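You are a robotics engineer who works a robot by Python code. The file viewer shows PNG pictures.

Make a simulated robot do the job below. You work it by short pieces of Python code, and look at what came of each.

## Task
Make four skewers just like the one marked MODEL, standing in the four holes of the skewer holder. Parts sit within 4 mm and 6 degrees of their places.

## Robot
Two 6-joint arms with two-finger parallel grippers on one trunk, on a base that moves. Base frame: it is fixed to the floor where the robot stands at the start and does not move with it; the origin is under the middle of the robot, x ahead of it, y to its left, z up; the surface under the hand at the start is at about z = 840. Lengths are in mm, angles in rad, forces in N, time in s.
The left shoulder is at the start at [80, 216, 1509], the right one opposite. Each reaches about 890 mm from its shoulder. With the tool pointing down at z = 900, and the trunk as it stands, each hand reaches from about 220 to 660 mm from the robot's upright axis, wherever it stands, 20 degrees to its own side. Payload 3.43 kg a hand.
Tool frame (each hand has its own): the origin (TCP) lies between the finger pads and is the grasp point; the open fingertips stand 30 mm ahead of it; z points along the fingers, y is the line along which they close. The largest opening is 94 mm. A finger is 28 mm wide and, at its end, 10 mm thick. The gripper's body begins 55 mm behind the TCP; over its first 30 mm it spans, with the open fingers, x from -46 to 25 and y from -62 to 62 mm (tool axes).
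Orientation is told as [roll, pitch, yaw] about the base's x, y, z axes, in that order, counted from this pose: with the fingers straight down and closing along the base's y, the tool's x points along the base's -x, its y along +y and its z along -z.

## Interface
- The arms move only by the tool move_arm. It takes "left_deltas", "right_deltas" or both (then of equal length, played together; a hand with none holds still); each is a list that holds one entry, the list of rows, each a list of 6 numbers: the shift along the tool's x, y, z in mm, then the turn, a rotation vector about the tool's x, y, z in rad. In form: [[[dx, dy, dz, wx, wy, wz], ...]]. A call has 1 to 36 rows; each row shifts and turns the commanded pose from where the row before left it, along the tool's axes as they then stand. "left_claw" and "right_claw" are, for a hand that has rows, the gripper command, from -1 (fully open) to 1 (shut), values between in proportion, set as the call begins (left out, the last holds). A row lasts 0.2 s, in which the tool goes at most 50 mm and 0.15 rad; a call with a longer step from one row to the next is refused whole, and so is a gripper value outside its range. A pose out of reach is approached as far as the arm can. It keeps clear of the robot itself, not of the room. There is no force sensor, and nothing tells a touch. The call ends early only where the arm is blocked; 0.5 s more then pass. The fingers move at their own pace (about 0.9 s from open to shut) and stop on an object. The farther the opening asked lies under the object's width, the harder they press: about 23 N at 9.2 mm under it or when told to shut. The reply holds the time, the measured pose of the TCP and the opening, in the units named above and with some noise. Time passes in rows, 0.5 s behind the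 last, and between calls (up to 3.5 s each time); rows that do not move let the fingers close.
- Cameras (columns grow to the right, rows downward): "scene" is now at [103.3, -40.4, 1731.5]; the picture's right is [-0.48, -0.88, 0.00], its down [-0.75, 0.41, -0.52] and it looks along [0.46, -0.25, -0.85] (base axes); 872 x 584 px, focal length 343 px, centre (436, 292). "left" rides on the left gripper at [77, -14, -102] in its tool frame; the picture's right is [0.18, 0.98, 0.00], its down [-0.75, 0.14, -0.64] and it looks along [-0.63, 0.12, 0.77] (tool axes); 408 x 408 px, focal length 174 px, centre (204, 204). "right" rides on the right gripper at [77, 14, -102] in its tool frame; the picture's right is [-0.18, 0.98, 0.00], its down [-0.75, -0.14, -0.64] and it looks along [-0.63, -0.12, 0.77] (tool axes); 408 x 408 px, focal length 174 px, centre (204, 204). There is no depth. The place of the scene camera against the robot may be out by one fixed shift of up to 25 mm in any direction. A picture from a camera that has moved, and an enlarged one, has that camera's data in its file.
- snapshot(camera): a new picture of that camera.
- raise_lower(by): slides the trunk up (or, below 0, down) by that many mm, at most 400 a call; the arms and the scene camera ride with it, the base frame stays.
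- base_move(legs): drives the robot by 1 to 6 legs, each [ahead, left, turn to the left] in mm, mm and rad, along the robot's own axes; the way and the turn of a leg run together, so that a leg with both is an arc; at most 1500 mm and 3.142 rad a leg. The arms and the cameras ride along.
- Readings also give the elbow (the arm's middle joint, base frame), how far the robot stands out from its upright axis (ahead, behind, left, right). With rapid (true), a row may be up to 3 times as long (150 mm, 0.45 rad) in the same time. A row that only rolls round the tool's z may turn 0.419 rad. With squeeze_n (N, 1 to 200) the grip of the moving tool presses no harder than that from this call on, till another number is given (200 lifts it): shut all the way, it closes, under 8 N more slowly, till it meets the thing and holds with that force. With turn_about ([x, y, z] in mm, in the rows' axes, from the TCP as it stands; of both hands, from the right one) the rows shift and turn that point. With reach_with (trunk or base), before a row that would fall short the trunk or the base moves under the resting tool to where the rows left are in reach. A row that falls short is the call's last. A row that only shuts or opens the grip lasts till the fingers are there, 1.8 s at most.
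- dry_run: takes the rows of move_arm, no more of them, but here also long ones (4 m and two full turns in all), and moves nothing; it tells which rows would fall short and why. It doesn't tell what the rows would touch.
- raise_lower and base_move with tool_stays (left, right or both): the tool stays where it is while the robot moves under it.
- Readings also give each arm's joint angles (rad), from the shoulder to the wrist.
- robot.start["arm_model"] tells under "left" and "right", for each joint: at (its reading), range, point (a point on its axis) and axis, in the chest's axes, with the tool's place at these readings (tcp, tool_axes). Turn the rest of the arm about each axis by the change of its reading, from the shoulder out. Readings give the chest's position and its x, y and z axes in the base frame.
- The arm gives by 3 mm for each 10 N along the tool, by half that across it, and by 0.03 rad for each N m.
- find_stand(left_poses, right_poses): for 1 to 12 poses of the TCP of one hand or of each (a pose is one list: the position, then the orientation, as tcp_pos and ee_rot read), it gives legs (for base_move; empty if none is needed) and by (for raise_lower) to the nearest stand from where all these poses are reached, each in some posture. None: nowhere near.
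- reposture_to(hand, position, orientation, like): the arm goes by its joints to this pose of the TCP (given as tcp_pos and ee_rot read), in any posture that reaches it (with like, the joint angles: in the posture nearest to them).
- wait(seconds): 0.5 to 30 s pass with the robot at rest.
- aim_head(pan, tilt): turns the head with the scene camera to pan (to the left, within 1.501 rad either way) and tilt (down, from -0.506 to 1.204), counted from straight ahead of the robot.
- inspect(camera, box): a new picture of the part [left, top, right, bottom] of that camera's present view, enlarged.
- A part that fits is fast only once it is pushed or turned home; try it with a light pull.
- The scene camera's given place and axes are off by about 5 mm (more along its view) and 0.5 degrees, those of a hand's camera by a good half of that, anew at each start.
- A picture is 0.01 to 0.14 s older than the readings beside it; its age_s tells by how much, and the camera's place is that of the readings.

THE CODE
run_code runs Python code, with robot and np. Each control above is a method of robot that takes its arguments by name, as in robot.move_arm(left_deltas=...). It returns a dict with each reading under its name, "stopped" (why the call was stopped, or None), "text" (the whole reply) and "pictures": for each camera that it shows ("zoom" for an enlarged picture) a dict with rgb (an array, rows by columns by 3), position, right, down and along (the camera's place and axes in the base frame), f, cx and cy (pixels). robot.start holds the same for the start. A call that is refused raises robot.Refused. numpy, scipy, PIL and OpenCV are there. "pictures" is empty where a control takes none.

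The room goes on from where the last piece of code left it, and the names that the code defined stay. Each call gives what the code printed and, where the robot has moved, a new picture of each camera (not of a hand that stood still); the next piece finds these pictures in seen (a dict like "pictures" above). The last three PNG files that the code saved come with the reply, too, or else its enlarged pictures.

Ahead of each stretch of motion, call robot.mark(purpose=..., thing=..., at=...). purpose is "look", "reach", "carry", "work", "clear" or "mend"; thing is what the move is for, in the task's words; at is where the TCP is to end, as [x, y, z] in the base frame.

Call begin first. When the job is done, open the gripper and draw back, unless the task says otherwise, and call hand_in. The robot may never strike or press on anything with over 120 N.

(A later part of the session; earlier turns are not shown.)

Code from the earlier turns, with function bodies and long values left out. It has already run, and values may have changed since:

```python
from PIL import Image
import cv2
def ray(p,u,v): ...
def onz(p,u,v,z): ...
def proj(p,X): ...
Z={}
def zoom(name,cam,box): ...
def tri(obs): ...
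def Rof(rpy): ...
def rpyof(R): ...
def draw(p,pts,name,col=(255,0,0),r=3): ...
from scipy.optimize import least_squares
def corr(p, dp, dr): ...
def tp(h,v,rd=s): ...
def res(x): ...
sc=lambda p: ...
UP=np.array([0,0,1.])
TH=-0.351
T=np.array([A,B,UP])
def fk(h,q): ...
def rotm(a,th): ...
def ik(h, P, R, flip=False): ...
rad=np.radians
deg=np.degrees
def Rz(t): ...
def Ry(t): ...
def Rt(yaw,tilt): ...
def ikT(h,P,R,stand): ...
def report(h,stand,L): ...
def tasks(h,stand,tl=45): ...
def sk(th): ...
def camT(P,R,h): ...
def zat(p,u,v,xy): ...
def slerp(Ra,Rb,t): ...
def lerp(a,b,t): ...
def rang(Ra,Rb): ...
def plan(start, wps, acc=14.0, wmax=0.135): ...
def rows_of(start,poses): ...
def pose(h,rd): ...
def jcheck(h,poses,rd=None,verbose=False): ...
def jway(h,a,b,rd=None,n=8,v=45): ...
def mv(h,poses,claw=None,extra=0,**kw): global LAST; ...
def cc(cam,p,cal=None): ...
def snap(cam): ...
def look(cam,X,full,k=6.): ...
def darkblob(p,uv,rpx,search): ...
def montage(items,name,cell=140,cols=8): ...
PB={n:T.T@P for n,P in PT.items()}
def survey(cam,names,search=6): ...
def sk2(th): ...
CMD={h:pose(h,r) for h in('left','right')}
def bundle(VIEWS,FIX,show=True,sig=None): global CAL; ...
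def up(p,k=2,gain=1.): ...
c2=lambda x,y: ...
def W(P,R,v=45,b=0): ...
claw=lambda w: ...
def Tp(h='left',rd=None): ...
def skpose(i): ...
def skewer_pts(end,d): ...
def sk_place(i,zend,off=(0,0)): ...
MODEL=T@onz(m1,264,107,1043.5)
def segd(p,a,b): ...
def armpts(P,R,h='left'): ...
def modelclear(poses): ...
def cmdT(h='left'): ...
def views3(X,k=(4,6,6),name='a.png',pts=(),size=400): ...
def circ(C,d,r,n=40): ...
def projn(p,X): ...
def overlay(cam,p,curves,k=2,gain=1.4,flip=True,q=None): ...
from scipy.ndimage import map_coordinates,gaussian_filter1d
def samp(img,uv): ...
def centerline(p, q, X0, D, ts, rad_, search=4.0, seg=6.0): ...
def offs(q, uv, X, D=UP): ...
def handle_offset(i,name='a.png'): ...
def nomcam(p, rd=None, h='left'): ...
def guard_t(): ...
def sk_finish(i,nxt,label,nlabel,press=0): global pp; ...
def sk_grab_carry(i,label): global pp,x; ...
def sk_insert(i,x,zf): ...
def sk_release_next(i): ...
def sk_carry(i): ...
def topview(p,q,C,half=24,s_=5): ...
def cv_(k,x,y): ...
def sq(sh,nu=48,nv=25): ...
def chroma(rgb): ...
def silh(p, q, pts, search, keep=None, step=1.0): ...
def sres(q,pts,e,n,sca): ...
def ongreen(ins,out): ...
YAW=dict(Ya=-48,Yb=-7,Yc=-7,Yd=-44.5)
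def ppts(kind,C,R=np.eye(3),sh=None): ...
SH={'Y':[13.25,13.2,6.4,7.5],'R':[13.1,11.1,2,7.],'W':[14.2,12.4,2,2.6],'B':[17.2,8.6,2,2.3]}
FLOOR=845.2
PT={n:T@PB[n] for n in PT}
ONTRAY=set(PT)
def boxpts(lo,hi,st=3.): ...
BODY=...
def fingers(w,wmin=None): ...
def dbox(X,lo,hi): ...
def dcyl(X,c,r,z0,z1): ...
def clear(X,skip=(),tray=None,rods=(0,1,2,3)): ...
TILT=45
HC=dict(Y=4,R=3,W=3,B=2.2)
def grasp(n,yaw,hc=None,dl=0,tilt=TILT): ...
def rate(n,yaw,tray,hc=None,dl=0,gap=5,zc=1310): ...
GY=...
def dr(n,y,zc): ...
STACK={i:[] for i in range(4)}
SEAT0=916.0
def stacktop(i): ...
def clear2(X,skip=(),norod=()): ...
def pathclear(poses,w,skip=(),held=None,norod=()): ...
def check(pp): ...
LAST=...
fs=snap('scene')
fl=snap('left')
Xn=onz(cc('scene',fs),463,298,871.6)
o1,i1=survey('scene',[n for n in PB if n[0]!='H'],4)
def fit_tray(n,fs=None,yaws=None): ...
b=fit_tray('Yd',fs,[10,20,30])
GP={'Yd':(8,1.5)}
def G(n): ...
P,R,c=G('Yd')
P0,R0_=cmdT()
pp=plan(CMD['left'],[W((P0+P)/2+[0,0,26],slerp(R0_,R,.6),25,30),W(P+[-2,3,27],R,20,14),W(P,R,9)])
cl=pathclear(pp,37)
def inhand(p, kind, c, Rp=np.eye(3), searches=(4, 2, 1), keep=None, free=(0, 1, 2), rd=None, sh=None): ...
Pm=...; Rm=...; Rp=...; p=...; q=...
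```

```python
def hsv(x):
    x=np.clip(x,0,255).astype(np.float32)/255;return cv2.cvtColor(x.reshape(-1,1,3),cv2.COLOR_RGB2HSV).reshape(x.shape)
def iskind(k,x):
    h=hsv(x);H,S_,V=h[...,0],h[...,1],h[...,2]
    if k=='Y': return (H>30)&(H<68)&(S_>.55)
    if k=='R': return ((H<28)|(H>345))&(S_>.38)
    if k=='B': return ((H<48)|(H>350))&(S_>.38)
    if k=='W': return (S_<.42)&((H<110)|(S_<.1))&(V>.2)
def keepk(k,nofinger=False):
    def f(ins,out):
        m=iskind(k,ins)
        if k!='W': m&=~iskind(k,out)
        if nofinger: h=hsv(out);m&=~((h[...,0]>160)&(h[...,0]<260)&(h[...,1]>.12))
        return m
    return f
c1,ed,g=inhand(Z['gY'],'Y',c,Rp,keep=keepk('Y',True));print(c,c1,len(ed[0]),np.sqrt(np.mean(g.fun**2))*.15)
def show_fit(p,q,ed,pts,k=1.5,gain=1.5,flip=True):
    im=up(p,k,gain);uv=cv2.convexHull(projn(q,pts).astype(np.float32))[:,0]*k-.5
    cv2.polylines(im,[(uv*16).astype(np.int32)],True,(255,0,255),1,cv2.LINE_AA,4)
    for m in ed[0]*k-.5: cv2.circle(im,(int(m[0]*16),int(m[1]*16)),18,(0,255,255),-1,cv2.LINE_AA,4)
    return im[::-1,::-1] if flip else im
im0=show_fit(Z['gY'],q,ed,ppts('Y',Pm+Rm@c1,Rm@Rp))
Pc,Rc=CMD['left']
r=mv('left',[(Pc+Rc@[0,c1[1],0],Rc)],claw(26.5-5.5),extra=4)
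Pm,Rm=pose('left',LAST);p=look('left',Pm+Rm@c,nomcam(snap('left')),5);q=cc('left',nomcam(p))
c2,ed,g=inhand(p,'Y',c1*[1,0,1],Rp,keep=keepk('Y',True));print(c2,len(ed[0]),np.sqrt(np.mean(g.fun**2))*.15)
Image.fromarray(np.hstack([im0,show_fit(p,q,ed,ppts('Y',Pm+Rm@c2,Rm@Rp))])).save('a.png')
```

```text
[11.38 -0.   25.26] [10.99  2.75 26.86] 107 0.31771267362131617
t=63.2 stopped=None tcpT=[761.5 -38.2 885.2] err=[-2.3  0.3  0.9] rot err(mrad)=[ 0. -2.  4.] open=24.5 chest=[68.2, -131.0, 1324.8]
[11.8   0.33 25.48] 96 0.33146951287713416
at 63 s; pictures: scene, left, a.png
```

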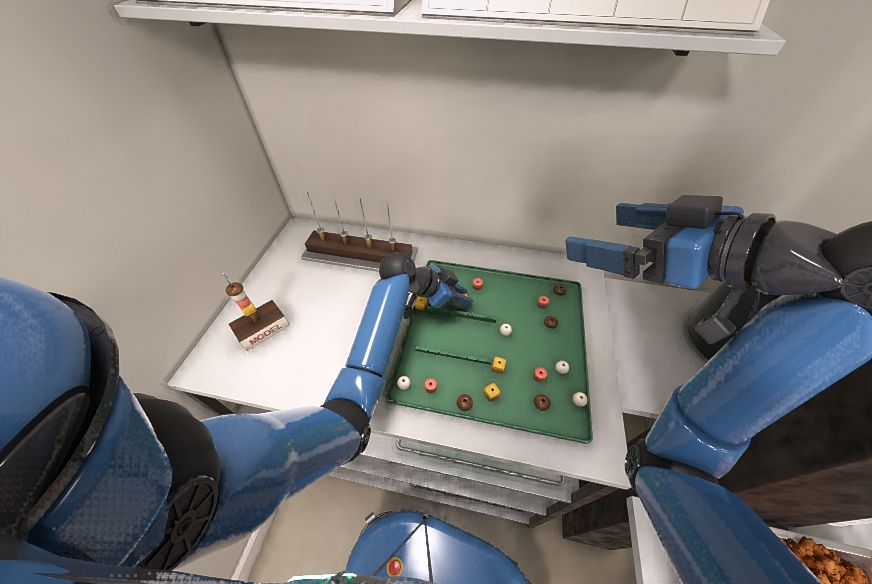

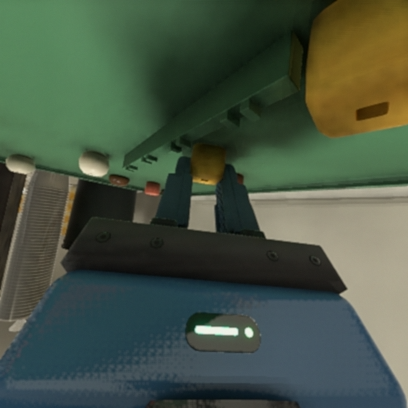

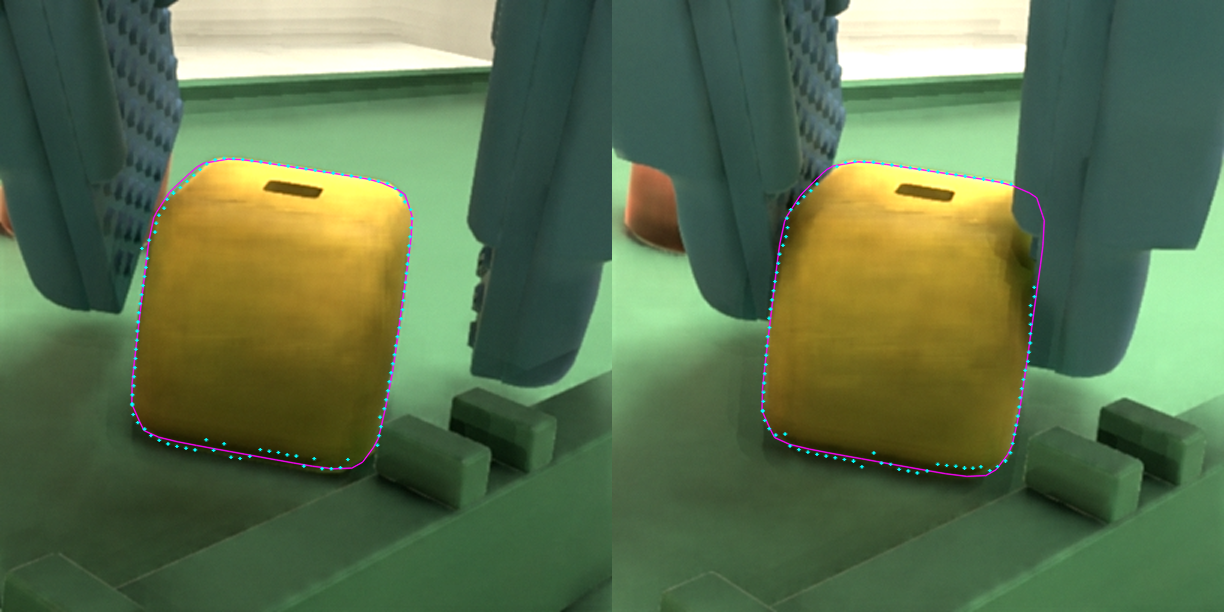

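```python
TIPZ=1042.;HOFF=np.array([0,-0.5,0])
RP=Rt(0,TILT).T   # upright part's axes in the tool frame
def over(i,kind,c,zb,off=HOFF):
    R=Rt(0,TILT);H=T@PB[f'H{i}'];return np.array([H[0],H[1],zb+SH[kind][1]])+off-R@c,R
def carry_path(i,kind,c,lift=32):
    P0,R0_=cmdT();P,R=over(i,kind,c,TIPZ+7)
    return plan(CMD['left'],[W(P0+[0,0,lift],R0_,22,22),W(P+[-48,-42,-6],R,45,50),W(P,R,25)])
def heldpts(kind,c): return c+sq(SH[kind],16,7)@RP.T
HELD=('Yd',np.array([11.6,0.2,25.7]));ONTRAY.discard('Yd')
pp=carry_path(3,'Y',HELD[1]);cl=pathclear(pp,25,held=heldpts('Y',HELD[1]))
if check(pp) and cl.min()>3:
    robot.mark(purpose='carry',thing='yellow cube onto the far skewer',at=(T.T@over(3,'Y',HELD[1],SEAT0)[0]).tolist())
    r=mv('left',pp)
    views3(PB['H3']*[1,1,0]+[0,0,1045],k=(3.5,6,6))
```

```text
clearance per row [14, 23, 39, 46, 60, 78, 53, 52, 39, 41, 32, 28, 11, 4, 5] model 119
  15 rows, min reach margin 94, min joint margin 27.1, max joint step 7
   every row is in reach
t=66.7 stopped=None tcpT=[ 879.7  380.3 1087.8] err=[-0.9  1.7 -0.8] rot err(mrad)=[ 2. -3.  4.] open=24.5 chest=[68.1, -130.9, 1324.8]
at 67 s; pictures: scene, left, a.png
```

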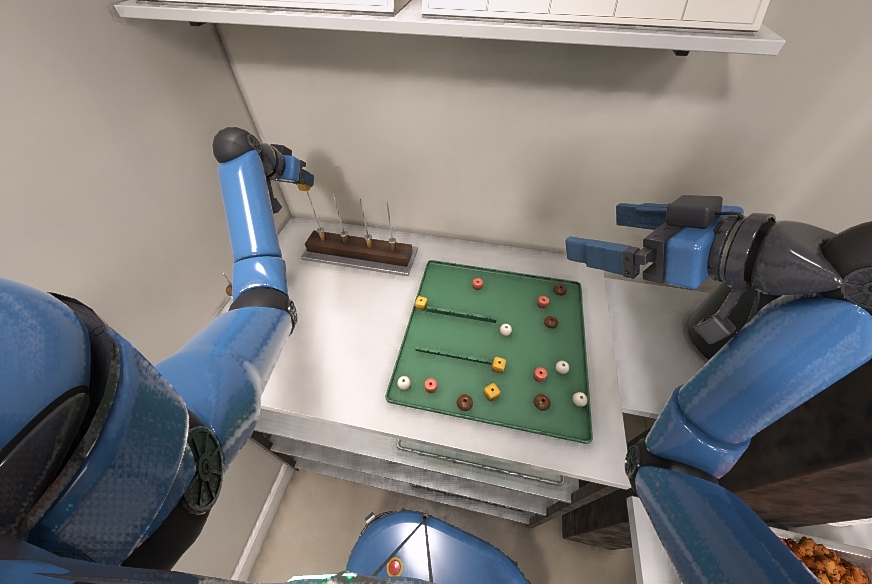

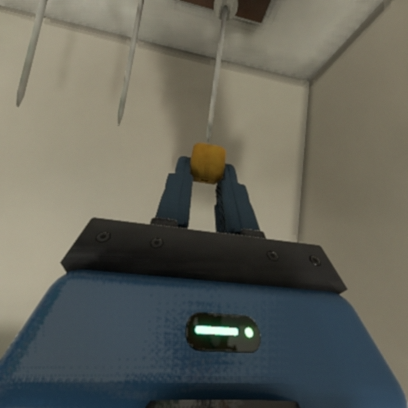

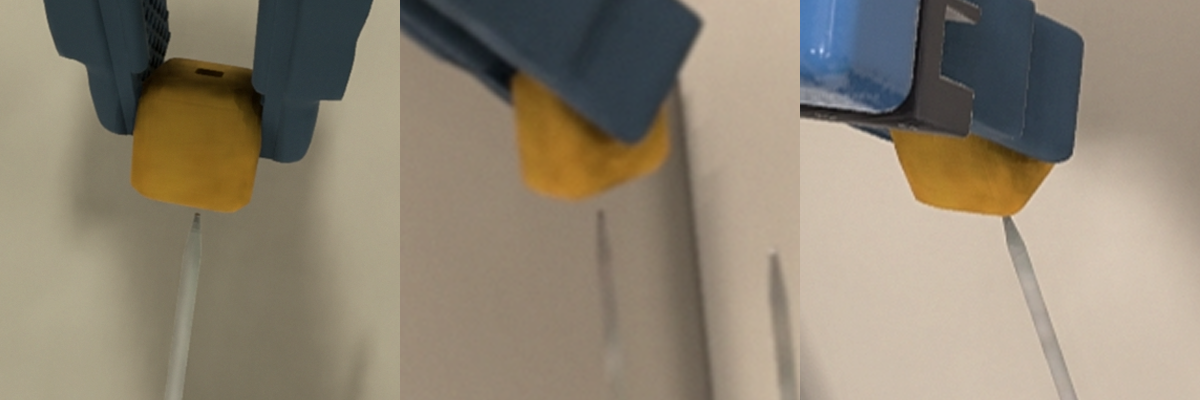

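```python
def rodline(p,q,H,z0,z1,search=7.,zref=TIPZ):
    img=np.sqrt(p['rgb'].astype(np.float32)+4);cs=np.arange(-search,search,.05);Ss=[];zs=[];w=np.cross(UP,H-q['position']);w/=np.linalg.norm(w)
    for z in np.arange(z0+3,z1-2.9,5.):
        X=np.r_[H[:2],z];ss=np.arange(-search-5,search+5,.05);G=X+ss[None,:,None]*w+np.linspace(-3,3,13)[:,None,None]*UP;uv=projn(q,G)
        if uv.min()<1 or uv[...,0].max()>img.shape[1]-1 or uv[...,1].max()>img.shape[0]-1: continue
        pr=samp(img,uv).mean(0);pxmm=np.linalg.norm(uv[6,-1]-uv[6,0])/(ss[-1]-ss[0])
        g=np.linalg.norm(gaussian_filter1d(pr,max(.25,.7/pxmm)/.05,axis=0,order=1),axis=1);g=gaussian_filter1d(g,4)
        s_=np.sqrt(np.interp(cs-2.1,ss,g)*np.interp(cs+2.1,ss,g));Ss.append(np.minimum(s_/(np.percentile(s_,99)+1e-9),1.2));zs.append(z)
    if len(zs)<3: return None
    best=(-1,)
    for k in np.arange(-.035,.0351,.001):
        t=sum(np.interp(cs+k*(z-zref),cs,s_,0,0) for z,s_ in zip(zs,Ss))/len(zs)-(k/.05)**2*.1;i=t.argmax()
        if t[i]>best[0]: best=(t[i],cs[i],k)
    return dict(score=best[0],o=best[1],k=best[2],w=w,pts=[np.r_[H[:2],z]+w*(best[1]+best[2]*(z-zref)) for z in zs+[zref]])
def hover_measure(i,kind,c,name='a.png',cams=('left','right','scene')):
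    Pm,Rm=pose('left',LAST);H=PB[f'H{i}'];zt=stacktop(i);ims=[];rows_=[];out={}
    for cam in cams:
        full=snap(cam);nc=(lambda p:nomcam(p)) if cam=='left' else (lambda p:p);C=Pm+Rm@c
        if cam=='left':
            p=look(cam,C,nc(full),5);q=cc(cam,nc(p));c2,ed,g=inhand(p,kind,c,RP,(3,1.5,1),keepk(kind,True));out['c']=c2;C2=Pm+Rm@c2;rms=np.sqrt(np.median(g.fun**2))*.15
            p2=look(cam,np.r_[H[:2],1030],nc(full),2.6);q2=cc(cam,nc(p2));c=c2
        else:
            p=p2=look(cam,np.r_[H[:2],1020],full,6);q=q2=cc(cam,p);v=C-q['position'];v/=np.linalg.norm(v);e1=np.cross(UP,v);e1/=np.linalg.norm(e1);e2=np.cross(v,e1);x=np.zeros(2);ok=True
            for se in(5,3,1.5,1.2):
                ed=silh(p,q,ppts(kind,C+x[0]*e1+x[1]*e2,Rm@RP),se,keepk(kind,True))
                if len(ed[0])<10: ok=False;break
                g=least_squares(lambda x:np.r_[sres(q,ppts(kind,C+x[0]*e1+x[1]*e2,Rm@RP),*ed)/.3,x/6],x,loss='cauchy');x=g.x
            if not ok: print(cam,'part not seen');continue
            C2=C+x[0]*e1+x[1]*e2;rms=np.sqrt(np.median(g.fun**2))*.3
        rl=rodline(p2,q2,H,zt+(4 if cam=='left' else 12),TIPZ-8)
        if rl is None: print(cam,'rod not seen');continue
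        op=(C2-H)@rl['w']*np.linalg.norm((H-q['position'])[:2])/np.linalg.norm((C2-q['position'])[:2]);d=op-rl['o']
        print(f"{cam}: dir {(T@rl['w'])[:2]} part-rod {d:.2f} (part {op:.2f}, rod {rl['o']:.2f}, slope {rl['k']:.3f}, score {rl['score']:.2f}) edges {len(ed[0])} med {rms:.2f} part z {C2[2]:.1f}")
        rows_.append((cam,(T@rl['w'])[:2],d,rl['k']))
        im=show_fit(p,q,ed,ppts(kind,C2,Rm@RP),1 if cam=='left' else 2.5 if cam=='right' else 1.5,1.4,False);k=im.shape[0]/p['rgb'].shape[0]
        for m in projn(q,np.array(rl['pts']))*k-.5: cv2.circle(im,(int(m[0]*16),int(m[1]*16)),16,(255,0,0),-1,cv2.LINE_AA,4)
        if cam!='left':
            u,v=(proj(q,np.r_[H[:2],1040])*k).astype(int);im=np.pad(im,((204,204),(204,204),(0,0)))[v:v+408,u:u+408]
        ims.append(im if cam=='scene' else im[::-1,::-1])
    Image.fromarray(np.hstack(ims)).save(name);out['rows']=rows_
    Wm=np.array([r_[1] for r_ in rows_]);wt=np.array([{'left':3,'right':1.5,'scene':1}[r_[0]] for r_ in rows_])
    if len(rows_)>1:
        out['x']=np.linalg.lstsq(Wm*wt[:,None],np.array([r_[2] for r_ in rows_])*wt,rcond=None)[0];out['k']=np.linalg.lstsq(Wm*wt[:,None],np.array([r_[3] for r_ in rows_])*wt,rcond=None)[0]
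        print('offset a,b',out['x'],'resid',Wm@out['x']-[r_[2] for r_ in rows_],'rod lean',out['k']*1e3,'in hand',out['c'])
    return out
m=hover_measure(3,'Y',HELD[1])
```

```text
left: dir [-0.09  1.  ] part-rod 1.57 (part 1.82, rod 0.25, slope -0.003, score 1.02) edges 81 med 0.12 part z 1061.4
right: dir [-0.87  0.49] part-rod -0.16 (part 0.04, rod 0.20, slope -0.001, score 1.00) edges 50 med 0.15 part z 1062.1
scene: dir [-0.58  0.81] part-rod 1.04 (part 0.89, rod -0.15, slope 0.000, score 1.02) edges 52 med 0.07 part z 1062.2
offset a,b [1.04 1.69] resid [ 0.02  0.07 -0.27] rod lean [-1.09 -3.01] in hand [12.19  0.51 25.12]
at 67 s; pictures: a.png
```

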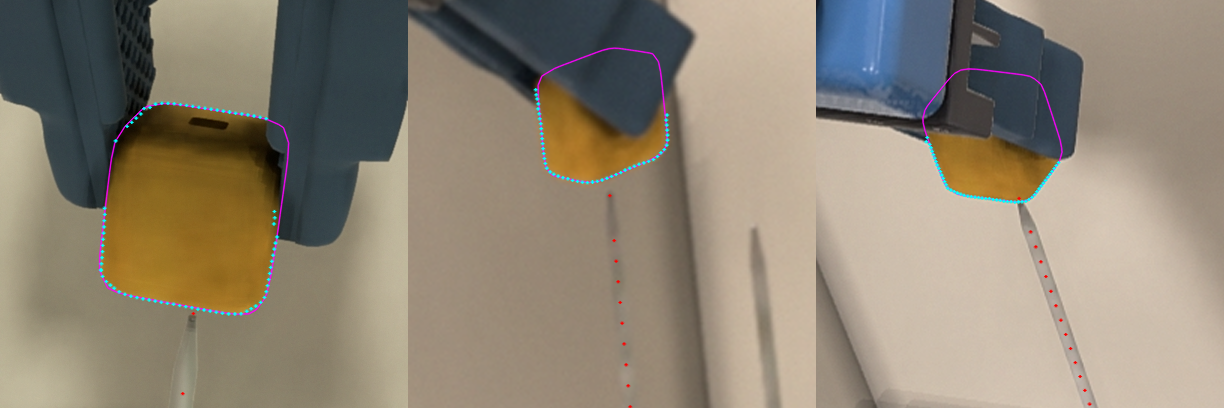

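```python
P0,R0_=cmdT();Ph=P0-[m['x'][0],m['x'][1],0];HELD=('Yd',m['c'])
r=mv('left',plan(CMD['left'],[W(Ph+[0,0,-2.5],R0_,4,1.5),W(Ph+[0,0,-16],R0_,5,0),W(Ph+[0,0,-42],R0_,9)]))
def rodline_top(i,kind,c):
    Pm,Rm=pose('left',LAST);return (Pm+Rm@c)[2]-SH[kind][1]
_T=TIPZ;TIPZ=rodline_top(3,'Y',HELD[1])+2
m2=hover_measure(3,'Y',HELD[1]);TIPZ=_T
```

```text
t=68.4 stopped=None tcpT=[ 877.8  376.3 1046.1] err=[-1.7 -0.5 -0.5] rot err(mrad)=[ 2. -3.  4.] open=24.5 chest=[68.3, -131.0, 1324.8]
left: dir [-0.12  0.99] part-rod -0.87 (part -2.12, rod -1.25, slope -0.005, score 1.02) edges 80 med 0.12 part z 1019.2
right: dir [-0.87  0.49] part-rod 0.09 (part -0.01, rod -0.10, slope -0.002, score 1.00) edges 50 med 0.14 part z 1021.0
scene: dir [-0.58  0.81] part-rod -0.10 (part -0.90, rod -0.80, slope -0.004, score 1.01) edges 47 med 0.06 part z 1020.7
offset a,b [-0.71 -0.95] resid [ 0.02  0.07 -0.26] rod lean [-0.51 -5.11] in hand [11.61  0.47 26.43]
at 68 s; pictures: scene, left, a.png
```

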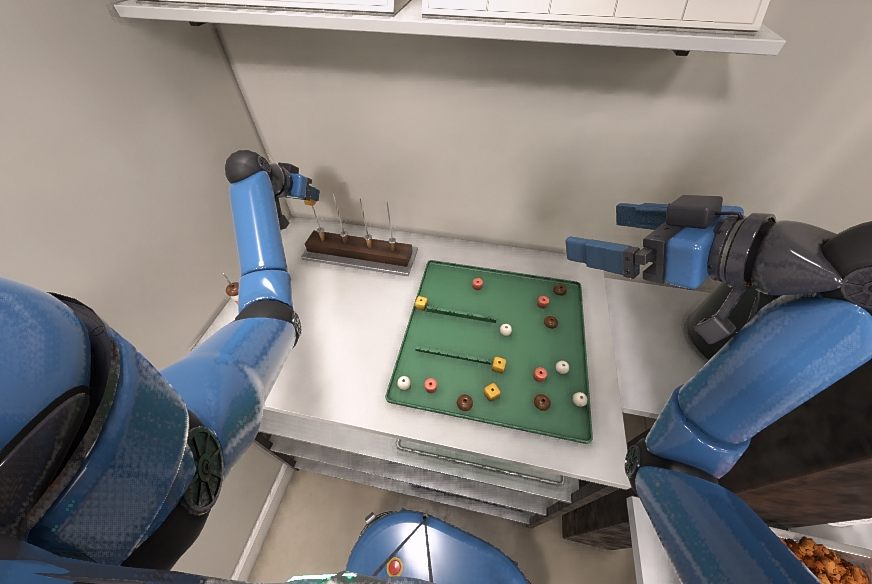

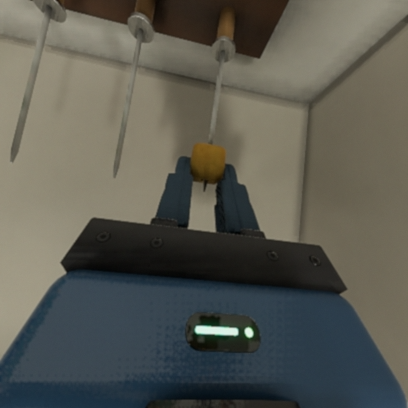

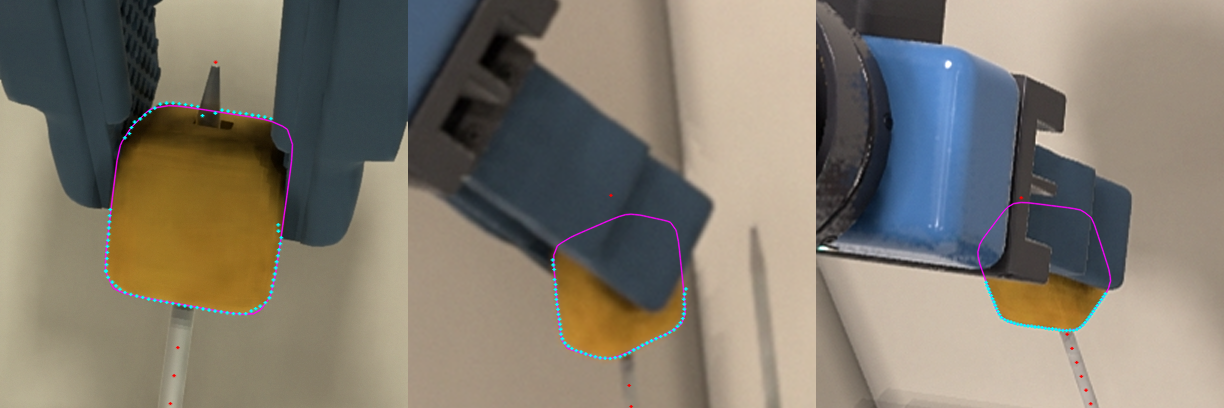

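```python
P0,R0_=cmdT();zs=over(3,'Y',HELD[1],SEAT0+0.3)[0][2]
pp=plan(CMD['left'],[W(P0+[0.6,1.0,-15],R0_,15,5),W(np.r_[P0[:2]+[0.6,1.2],zs+10],R0_,22,0),W(np.r_[P0[:2]+[0.6,1.2],zs],R0_,6)])
cl=pathclear(pp,25,norod=(3,))
Hh=T@PB['H3'];print('body to own rod',min(dcyl((BODY@R.T+P)@T.T,Hh,2.1,0,1043).min() for P,R in pp))
if check(pp):
    r=mv('left',pp)
    views3(PB['H3']*[1,1,0]+[0,0,922],k=(3.5,6,6))
```

```text
clearance per row [38, 39, 33, 30, 30, 30, 30] model 65
body to own rod 14.758230620685671
  7 rows, min reach margin 60, min joint margin 40.9, max joint step 3
   every row is in reach
t=70.3 stopped=None tcpT=[877.8 378.6 956.5] err=[-2.3  0.6  0.6] rot err(mrad)=[2. 0. 4.] open=24.5 chest=[68.3, -131.0, 1324.8]
at 70 s; pictures: scene, left, a.png
```

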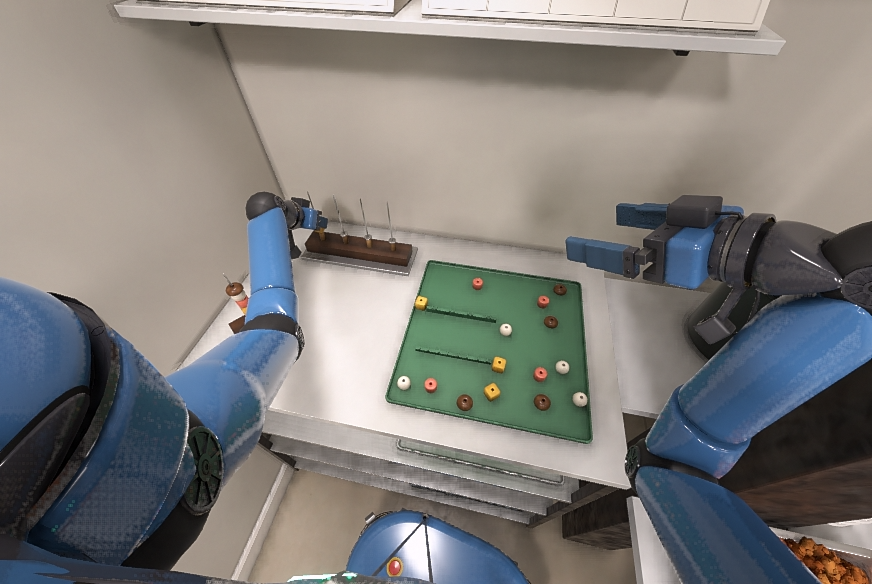

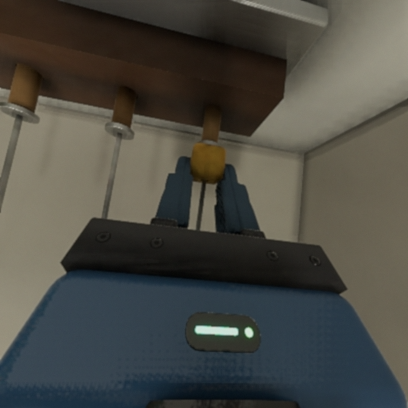

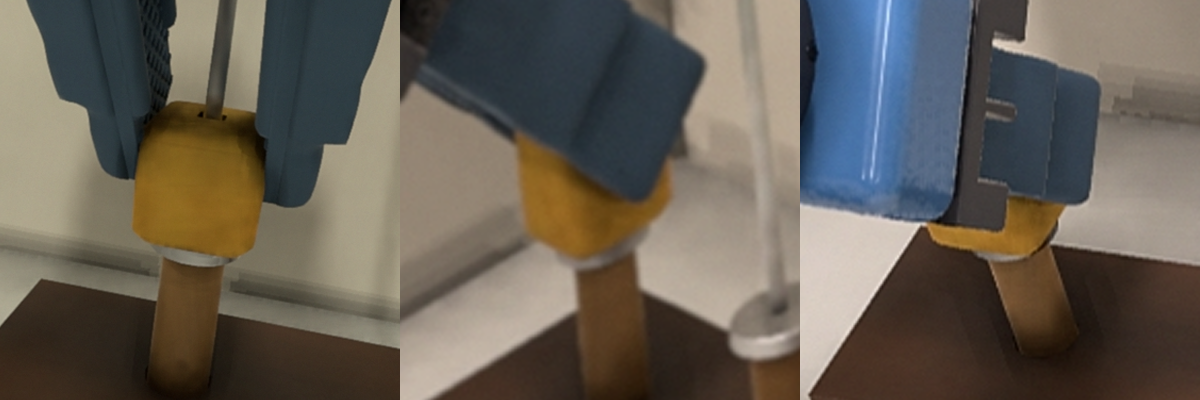

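```python
def seat_view(i,kind,c,name='a.png'):
    Pm,Rm=pose('left',LAST);C=Pm+Rm@c;full=nomcam(snap('left'));p=look('left',C-[0,0,10],full,4.2);q=cc('left',nomcam(p))
    c2,ed,g=inhand(p,kind,c,RP,(2,1),keepk(kind,True));C=Pm+Rm@c2;print('in hand',c2,'was',c);zb=C[2]-SH[kind][1]
    im=show_fit(p,q,(np.zeros((0,2)),),ppts(kind,C,Rm@RP),1.6,1.6,False)
    if STACK[i]: k2=STACK[i][-1][0];pts=ppts(k2,np.r_[C[:2],zb-SH[k2][1]],T.T)
    else: pts=np.vstack([circ(np.r_[C[:2],zb],UP,10.6),circ(np.r_[C[:2],zb-3.1],UP,10.6)])
    uv=cv2.convexHull(projn(q,pts).astype(np.float32))[:,0]*1.6-.5;cv2.polylines(im,[(uv*16).astype(np.int32)],True,(0,255,255),1,cv2.LINE_AA,4)
    b=look('right',C,snap('right'),6);u,v=proj(cc('right',b),C).astype(int);bi=np.pad(up(b,1,1.4),((100,100),(100,100),(0,0)))[v:v+200,u+25:u+175]
    Image.fromarray(np.hstack([im[::-1,::-1],cv2.resize(bi[::-1,::-1],(489,im.shape[0]),interpolation=cv2.INTER_CUBIC)])).save(name)
seat_view(3,'Y',HELD[1])
```

```text
in hand [11.89  0.4  24.93] was [12.19  0.51 25.12]
at 70 s; pictures: a.png
```

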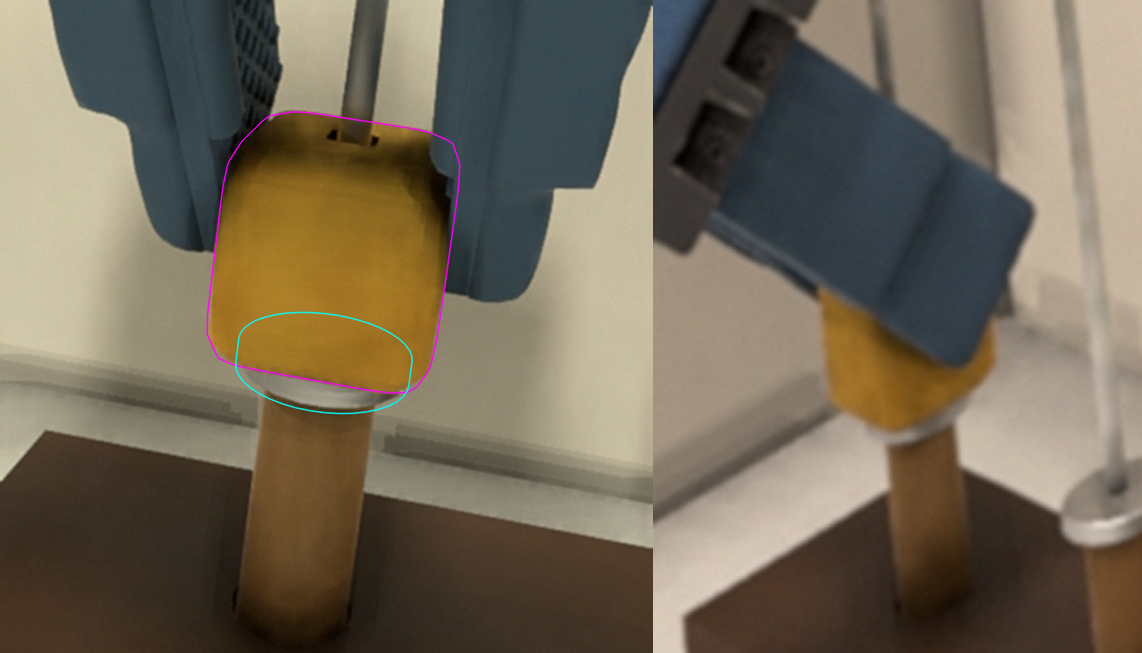

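```python
NAME=dict(Y='yellow cube',R='red piece',W='white piece',B='brown piece');TOFF=np.array([2.,0,0]);GAP=5.5
def wopen(n): return 2*SH[n[0]][0]+2*GAP
def pregrasp(n): 
    P,R,c=G(n);return P+TOFF+[0,0,FLOOR+2*SH[n[0]][1]+7-(FLOOR+(GP.get(n,(None,))[0] or HC[n[0]]))],R
def verify_tray(n):
    fs=snap('scene');o,it=survey('scene',[n],3)
    d=(T@(onz(cc('scene',o[0][2]),*o[0][3],PB[n][2])-PB[n]))[:2] if o else None;print(n,'seen at offset',d);return it
def release_go(i,n,via=None):
    global pp
    h=HELD[0];P0,R0_=cmdT();w=max(wopen(h),wopen(n)) if n else wopen(h)
    robot.mark(purpose='clear',thing=NAME[h[0]],at=(T.T@(P0+[-46,0,14])).tolist())
    r=mv('left',[],claw(w),extra=1);STACK[i].append(h)
    if r['left_opening']<w-2: print('not open');return
    if n is None: return
    P,R=pregrasp(n);Pb=P0+[-50,0,14]
    wps=[W(Pb,R0_,22,22)]+(via(Pb,R0_,P,R) if via else [])+[W(P+[0,0,24],R,45,35),W(P,R,18)]
    pp=plan(CMD['left'],wps);cl=pathclear(pp,w)
    if check(pp) and cl.min()>1.5 and cl[3:].min()>5 and modelclear(pp)>15:
        robot.mark(purpose='reach',thing=NAME[n[0]],at=(T.T@G(n)[0]).tolist())
        mv('left',pp,claw(wopen(n)));return pre_measure(n,i)
    print('NOT MOVED')
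def pre_measure(n,i=None):
    k=n[0];Pm,Rm=pose('left',LAST);C=np.r_[PB[n][:2],FLOOR+SH[k][1]];c=Rm.T@(C-Pm);Rp=Rm.T@Rz(TH+rad(YAW.get(n,0)))
    p=look('left',C,nomcam(snap('left')),4.5);q=cc('left',nomcam(p));Z['pre'+n]=(p,LAST)
    c1,ed,g=inhand(p,k,c,Rp,(4,2,1),keepk(k,True));Pc,Rc=CMD['left'];fw=Rz(rad(GY[n]))@[1,0,0];lf=Rz(rad(GY[n]))@[0,1,0]
    dread=T@(Pc+Rc@c-C);dcam=T@(Pc+Rc@c1-C)
    print(f'{n}: aim offset by reading fw {dread@fw:.1f} left {dread@lf:.1f} up {dread[2]:.1f}; by camera fw {dcam@fw:.1f} left {dcam@lf:.1f} up {dcam[2]:.1f}; edges {len(ed[0])} med {np.sqrt(np.median(g.fun**2))*.15:.2f}')
    ims=[show_fit(p,q,ed,ppts(k,Pm+Rm@c1,Rm@Rp),1,1.5)]
    if i is not None:
        b=look('scene',PB['H2']*.5+PB['H1']*.5+[0,0,70],snap('scene'),6);ims.append(up(b,1,1.1)[88:496,130:760])
    Image.fromarray(np.hstack(ims)).save('a.png')
    # slide the camera estimate along its ray onto the floor
    v=T@(Pm+Rm@c1-q['position']);dfl=dcam-v*dcam[2]/v[2]
    f=np.median([dread@fw,dcam@fw,dfl@fw]);l=dcam@lf+(f-dcam@fw)*(v@lf)/(v@fw);out=f*fw+l*lf;print('  floor-based fw',round(dfl@fw,1),'-> aim offset',out)
    return out
aim=release_go(3,'Rc')
```

```text
t=71.0 stopped=None tcpT=[878.  378.8 956.1] err=[-2.2  0.8  0.2] rot err(mrad)=[2. 0. 4.] open=37.6 chest=[68.2, -130.9, 1324.8]
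  clearance per row [0, 4, 18, 23, 28, 33, 30, 29, 37, 46, 61, 35, 30, 15, 9] model 57
  15 rows, min reach margin 67, min joint margin 43.4, max joint step 8
   every row is in reach
NOT MOVED
at 71 s; pictures: scene, left
```

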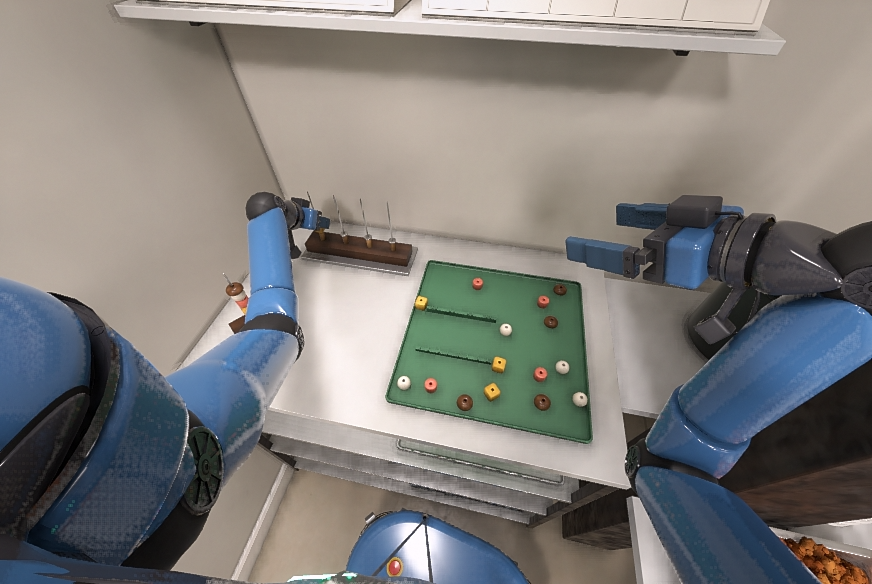

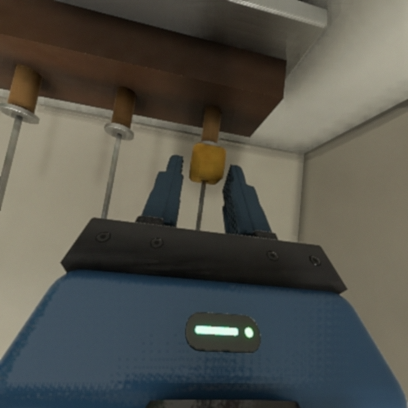

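```python
def clear2(X,skip=(),norod=()):
    d=[clear(X,skip,rods=())]
    for i in range(4):
        if i in norod: continue
        H=T@PB[f'H{i}'];d+=[dcyl(X,H,2.5,0,1044).min(),dcyl(X,H,11,0,SEAT0).min()];z=SEAT0
        for n in STACK[i]:
            a,c=SH[n[0]][:2];d.append(dbox(X,[H[0]-a,H[1]-a,z],[H[0]+a,H[1]+a,z+2*c]).min() if n[0]=='Y' else dcyl(X,H,a,z,z+2*c).min());z+=2*c
    d+=[dcyl(X,MODEL,3,0,1046).min(),dcyl(X,MODEL,18,0,1008).min()]
    return min(d)
def release(i,n):
    h=HELD[0];P0,R0_=cmdT();w=max(wopen(h),wopen(n)) if n else wopen(h)
    robot.mark(purpose='clear',thing=NAME[h[0]],at=(T.T@(P0+[-46,0,14])).tolist())
    r=mv('left',[],claw(w),extra=1);STACK[i].append(h);assert r['left_opening']>w-2
def go(i,n,via=None,run=True):
    global pp
    P0,R0_=cmdT();w=LAST['left_opening'];P,R=pregrasp(n);Pb=P0+[-50,0,14]
    wps=[W(Pb,R0_,22,22)]+(via(Pb,R0_,P,R) if via else [])+[W(P+[0,0,24],R,45,35),W(P,R,18)]
    pp=plan(CMD['left'],wps);cl=pathclear(pp,w)
    if check(pp) and cl.min()>1.5 and cl[3:].min()>5 and modelclear(pp)>15 and run:
        robot.mark(purpose='reach',thing=NAME[n[0]],at=(T.T@G(n)[0]).tolist())
        mv('left',pp,claw(wopen(n)));return pre_measure(n,i)
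    print('NOT MOVED')
aim=go(3,'Rc')
```

```text
clearance per row [4, 4, 20, 23, 28, 33, 30, 29, 37, 46, 61, 35, 30, 15, 9] model 57
  15 rows, min reach margin 67, min joint margin 43.4, max joint step 8
   every row is in reach
t=74.5 stopped=None tcpT=[820.  -75.8 905.9] err=[-2.5  0.6  0.4] rot err(mrad)=[ 0. -3.  3.] open=37.6 chest=[68.0, -130.9, 1324.8]
Rc: aim offset by reading fw 2.4 left -0.4 up -0.4; by camera fw -2.2 left -0.2 up 1.8; edges 93 med 0.22
  floor-based fw 1.4 -> aim offset [1.39 0.01 0.  ]
at 74 s; pictures: scene, left, a.png
```

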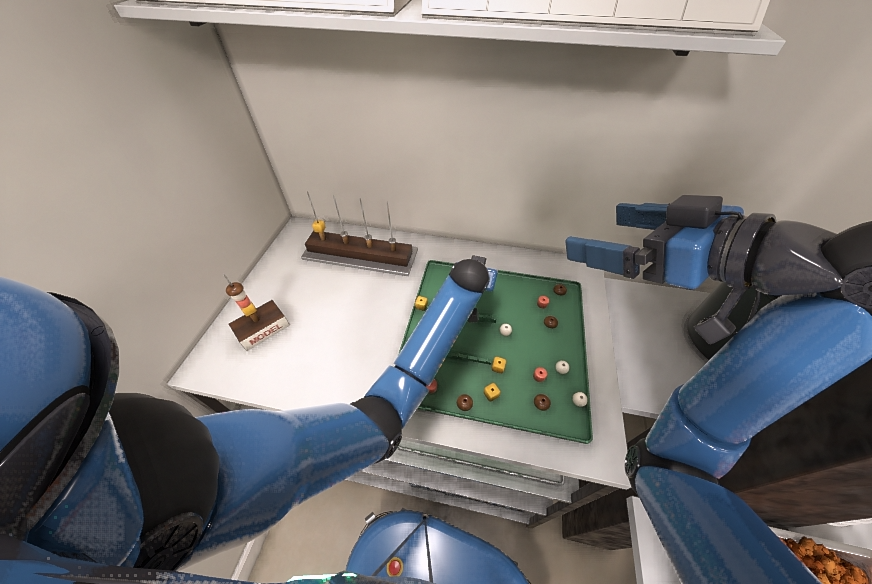

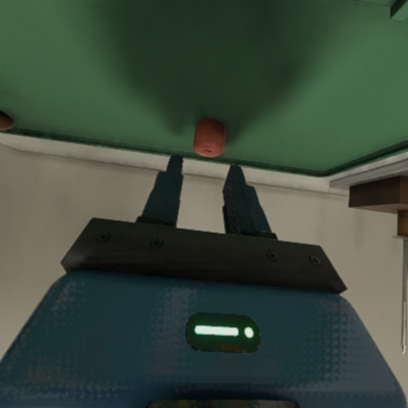

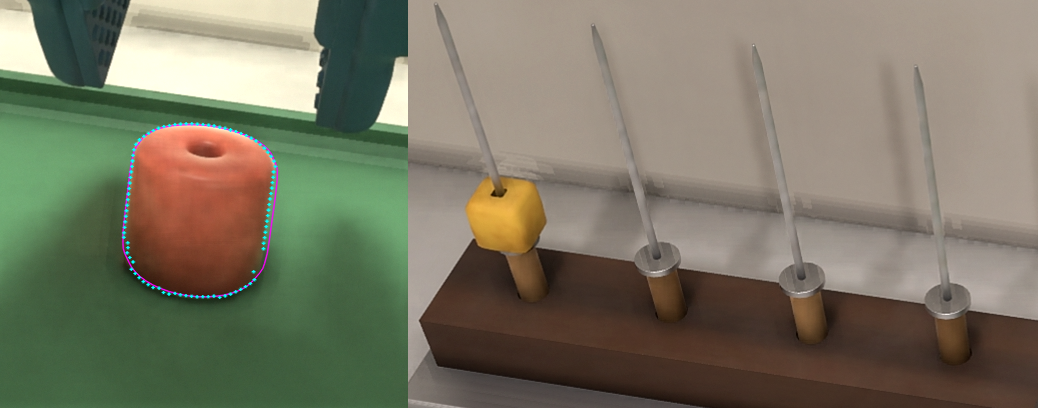

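```python
def fit_shape(p,k,c,rd=None,Rp=RP):
    Pm,Rm=pose('left',rd or LAST);q=cc('left',nomcam(p,rd));C=Pm+Rm@c;v=C-q['position'];v/=np.linalg.norm(v);e1=np.cross(UP,v);e1/=np.linalg.norm(e1);e2=np.cross(v,e1)
    x=np.r_[0,0,SH[k][0],SH[k][1],SH[k][3]];f=lambda x:ppts(k,C+x[0]*e1+x[1]*e2,Rm@Rp,[x[2],x[3],SH[k][2],x[4]])
    for se in(3,1.5,1):
        ed=silh(p,q,f(x),se,keepk(k,True));g=least_squares(lambda x:np.r_[sres(q,f(x),*ed)/.15,(x[4]-SH[k][3])/3],x,loss='cauchy',bounds=([-9,-9,5,5,1.5],[9,9,30,30,30]));x=g.x
    print(k,'shape',x,'med',np.sqrt(np.median(g.fun**2))*.15,len(ed[0]));return x,show_fit(p,q,ed,f(x),1.5,1.5)
p,rd=Z['preRc'];Pm,Rm=pose('left',rd);x,im=fit_shape(p,'R',Rm.T@(np.r_[PB['Rc'][:2],FLOOR+11.1]-Pm),rd);Image.fromarray(im).save('a.png')
```

```text
R shape [ 1.   -0.08 12.99 11.25 10.4 ] med 0.04288516910613229 95
at 74 s; pictures: a.png
```

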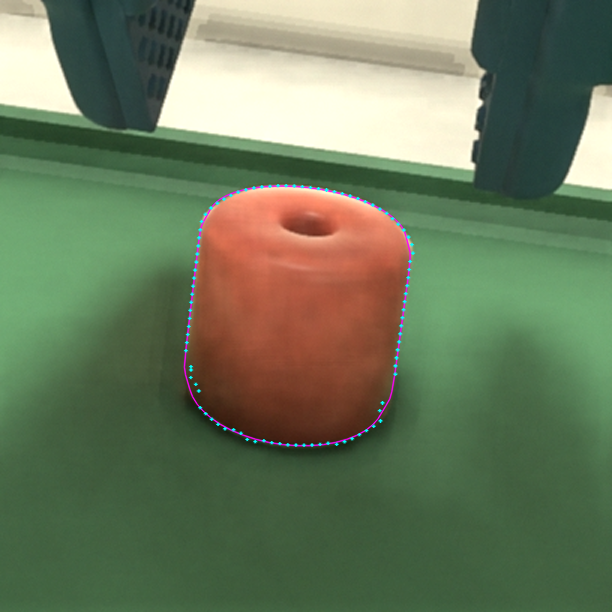

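```python
SH['R']=[13.0,11.2,2,10.4]
aim=pre_measure('Rc')
def grab(n,aim,sq_=5.5):
    global HELD
    k=n[0];P,R,c=G(n);P0,R0_=cmdT();Pg=P+aim*[1,1,0]
    assert np.linalg.norm(aim)<6
    pp=plan(CMD['left'],[W(np.r_[Pg[:2],P0[2]-6],R,7,4),W(Pg,R,9)]);r=mv('left',pp)
    r=mv('left',[],claw(2*SH[k][0]-sq_),extra=1);w=r['left_opening']
    Pm,Rm=pose('left',LAST);p=look('left',Pm+Rm@c,nomcam(snap('left')),5);q=cc('left',nomcam(p))
    c2,ed,g=inhand(p,k,c,RP,(3,1.5,1),keepk(k,True));print('planned',c,'in hand',c2,'edges',len(ed[0]),'med',round(np.sqrt(np.median(g.fun**2))*.15,2))
    Image.fromarray(show_fit(p,q,ed,ppts(k,Pm+Rm@c2,Rm@RP),1,1.5)).save('g.png');Z['grab'+n]=(p,LAST)
    ok=2*SH[k][0]-4<w<2*SH[k][0]+.5 and np.linalg.norm(c2-c)<5
    if ok: HELD=(n,(c+c2)/2*[1,0,1]+[0,.4,0]);ONTRAY.discard(n)
    return ok
HOFF=np.array([-0.3,-1.0,0])
def over(i,kind,c,zb):
    R=Rt(0,TILT);H=T@PB[f'H{i}'];return np.array([H[0],H[1],zb+SH[kind][1]])+HOFF-R@c,R
def carry_path(i,kind,c,lift=32,via=None):
    P0,R0_=cmdT();P,R=over(i,kind,c,TIPZ+7);Pa=P+[-48,-42,-4]
    return plan(CMD['left'],[W(P0+[0,0,lift],R0_,22,22)]+(via(P0,R0_,Pa,R) if via else [])+[W(Pa,R,45,50),W(P,R,22)])
def carry(i,via=None,lift=32):
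    global pp
    n,c=HELD;k=n[0];pp=carry_path(i,k,c,lift,via);cl=pathclear(pp,2*SH[k][0],held=heldpts(k,c))
    if check(pp) and cl.min()>1.5 and cl[2:].min()>3:
        robot.mark(purpose='carry',thing=NAME[k]+' onto its skewer',at=(T.T@over(i,k,c,stacktop(i))[0]).tolist())
        r=mv('left',pp);return hover_measure(i,k,c)
    print('NOT MOVED')
if grab('Rc',aim): m=carry(3)
```

```text
Rc: aim offset by reading fw 2.4 left -0.4 up -0.4; by camera fw 2.1 left 0.5 up -0.5; edges 97 med 0.06
  floor-based fw 1.1 -> aim offset [2.11 0.33 0.  ]
t=75.5 stopped=None tcpT=[820.1 -75.  879.2] err=[-2.6  1.  -0.1] rot err(mrad)=[ 0. -3.  3.] open=37.6 chest=[68.1, -131.0, 1324.8]
t=76.5 stopped=None tcpT=[820.3 -75.1 879. ] err=[-2.3  0.9 -0.3] rot err(mrad)=[ 0. -3.  3.] open=25.5 chest=[68.1, -131.0, 1324.8]
planned [ 8.2  0.  24.2] in hand [ 6.77  0.94 27.56] edges 78 med 0.1
  clearance per row [39, 52, 63, 74, 74, 66, 46, 29, 30, 29, 30, 31, 27, 13, 5, 5] model 116
  16 rows, min reach margin 97, min joint margin 28.9, max joint step 6
   every row is in reach
t=80.1 stopped=None tcpT=[ 874.3  378.9 1083.7] err=[-2.9  1.1 -0.1] rot err(mrad)=[5. 3. 2.] open=25.5 chest=[68.2, -130.9, 1324.8]
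left: dir [-0.1  1. ] part-rod 2.33 (part 1.38, rod -0.95, slope -0.004, score 1.02) edges 80 med 0.11 part z 1059.3
right: dir [-0.87  0.49] part-rod 2.68 (part 2.83, rod 0.15, slope -0.003, score 0.94) edges 24 med 0.13 part z 1061.5
scene: dir [-0.58  0.81] part-rod 3.16 (part 3.06, rod -0.10, slope 0.000, score 1.02) edges 35 med 0.07 part z 1060.1
offset a,b [-1.94  2.16] resid [ 0.02  0.07 -0.26] rod lean [ 0.31 -3.8 ] in hand [ 6.59  1.38 27.89]
at 80 s; pictures: scene, left, g.png, a.png
```

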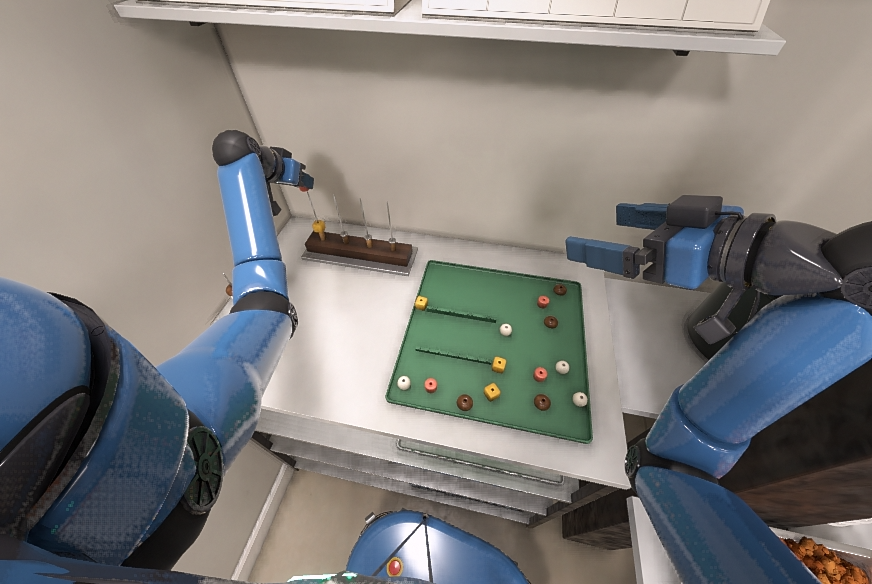

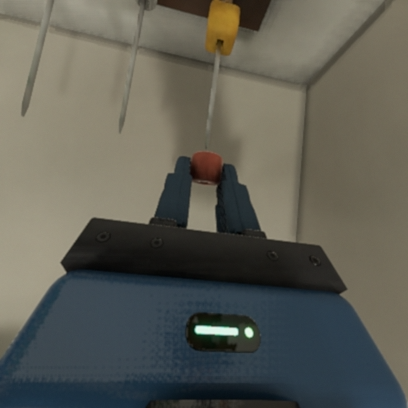

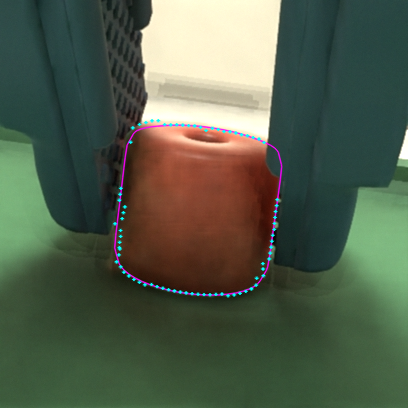

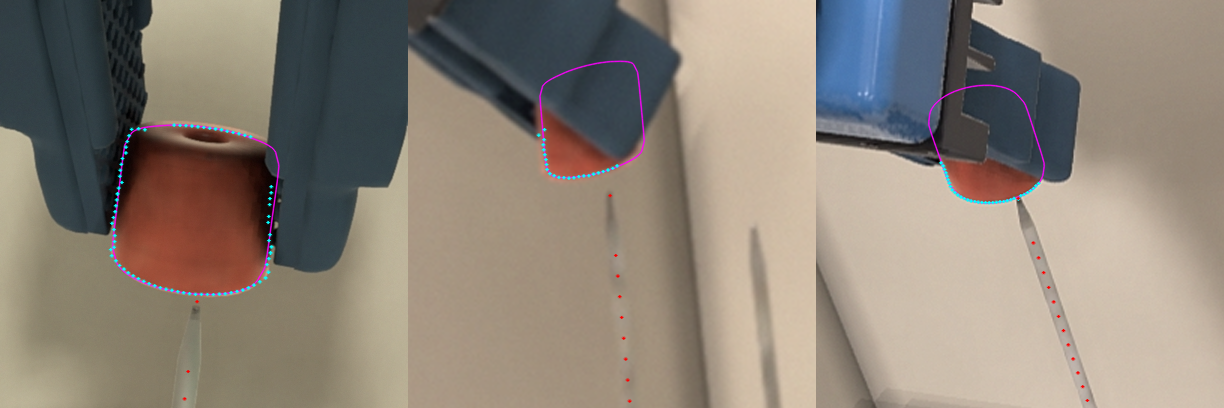

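```python
Pm,Rm=pose('left',LAST);c=HELD[1];pl_=look('left',Pm+Rm@c,nomcam(snap('left')),6);pr_=look('right',Pm+Rm@c,snap('right'),6)
gam=lambda im:(255*(im/255.)**.6).astype(np.uint8)
u,v=proj(cc('right',pr_),Pm+Rm@c).astype(int)
Image.fromarray(np.hstack([gam(up(pl_,1.8))[::-1,::-1],cv2.resize(gam(pr_['rgb'][v-60:v+60,u-50:u+50]),(612,734),interpolation=cv2.INTER_CUBIC)[::-1,::-1]])).save('a.png')
Image.fromarray(gam(up(Z['grabRc'][0],1.8))[::-1,::-1]).save('b.png')
```

```text
at 80 s; pictures: a.png, b.png
```

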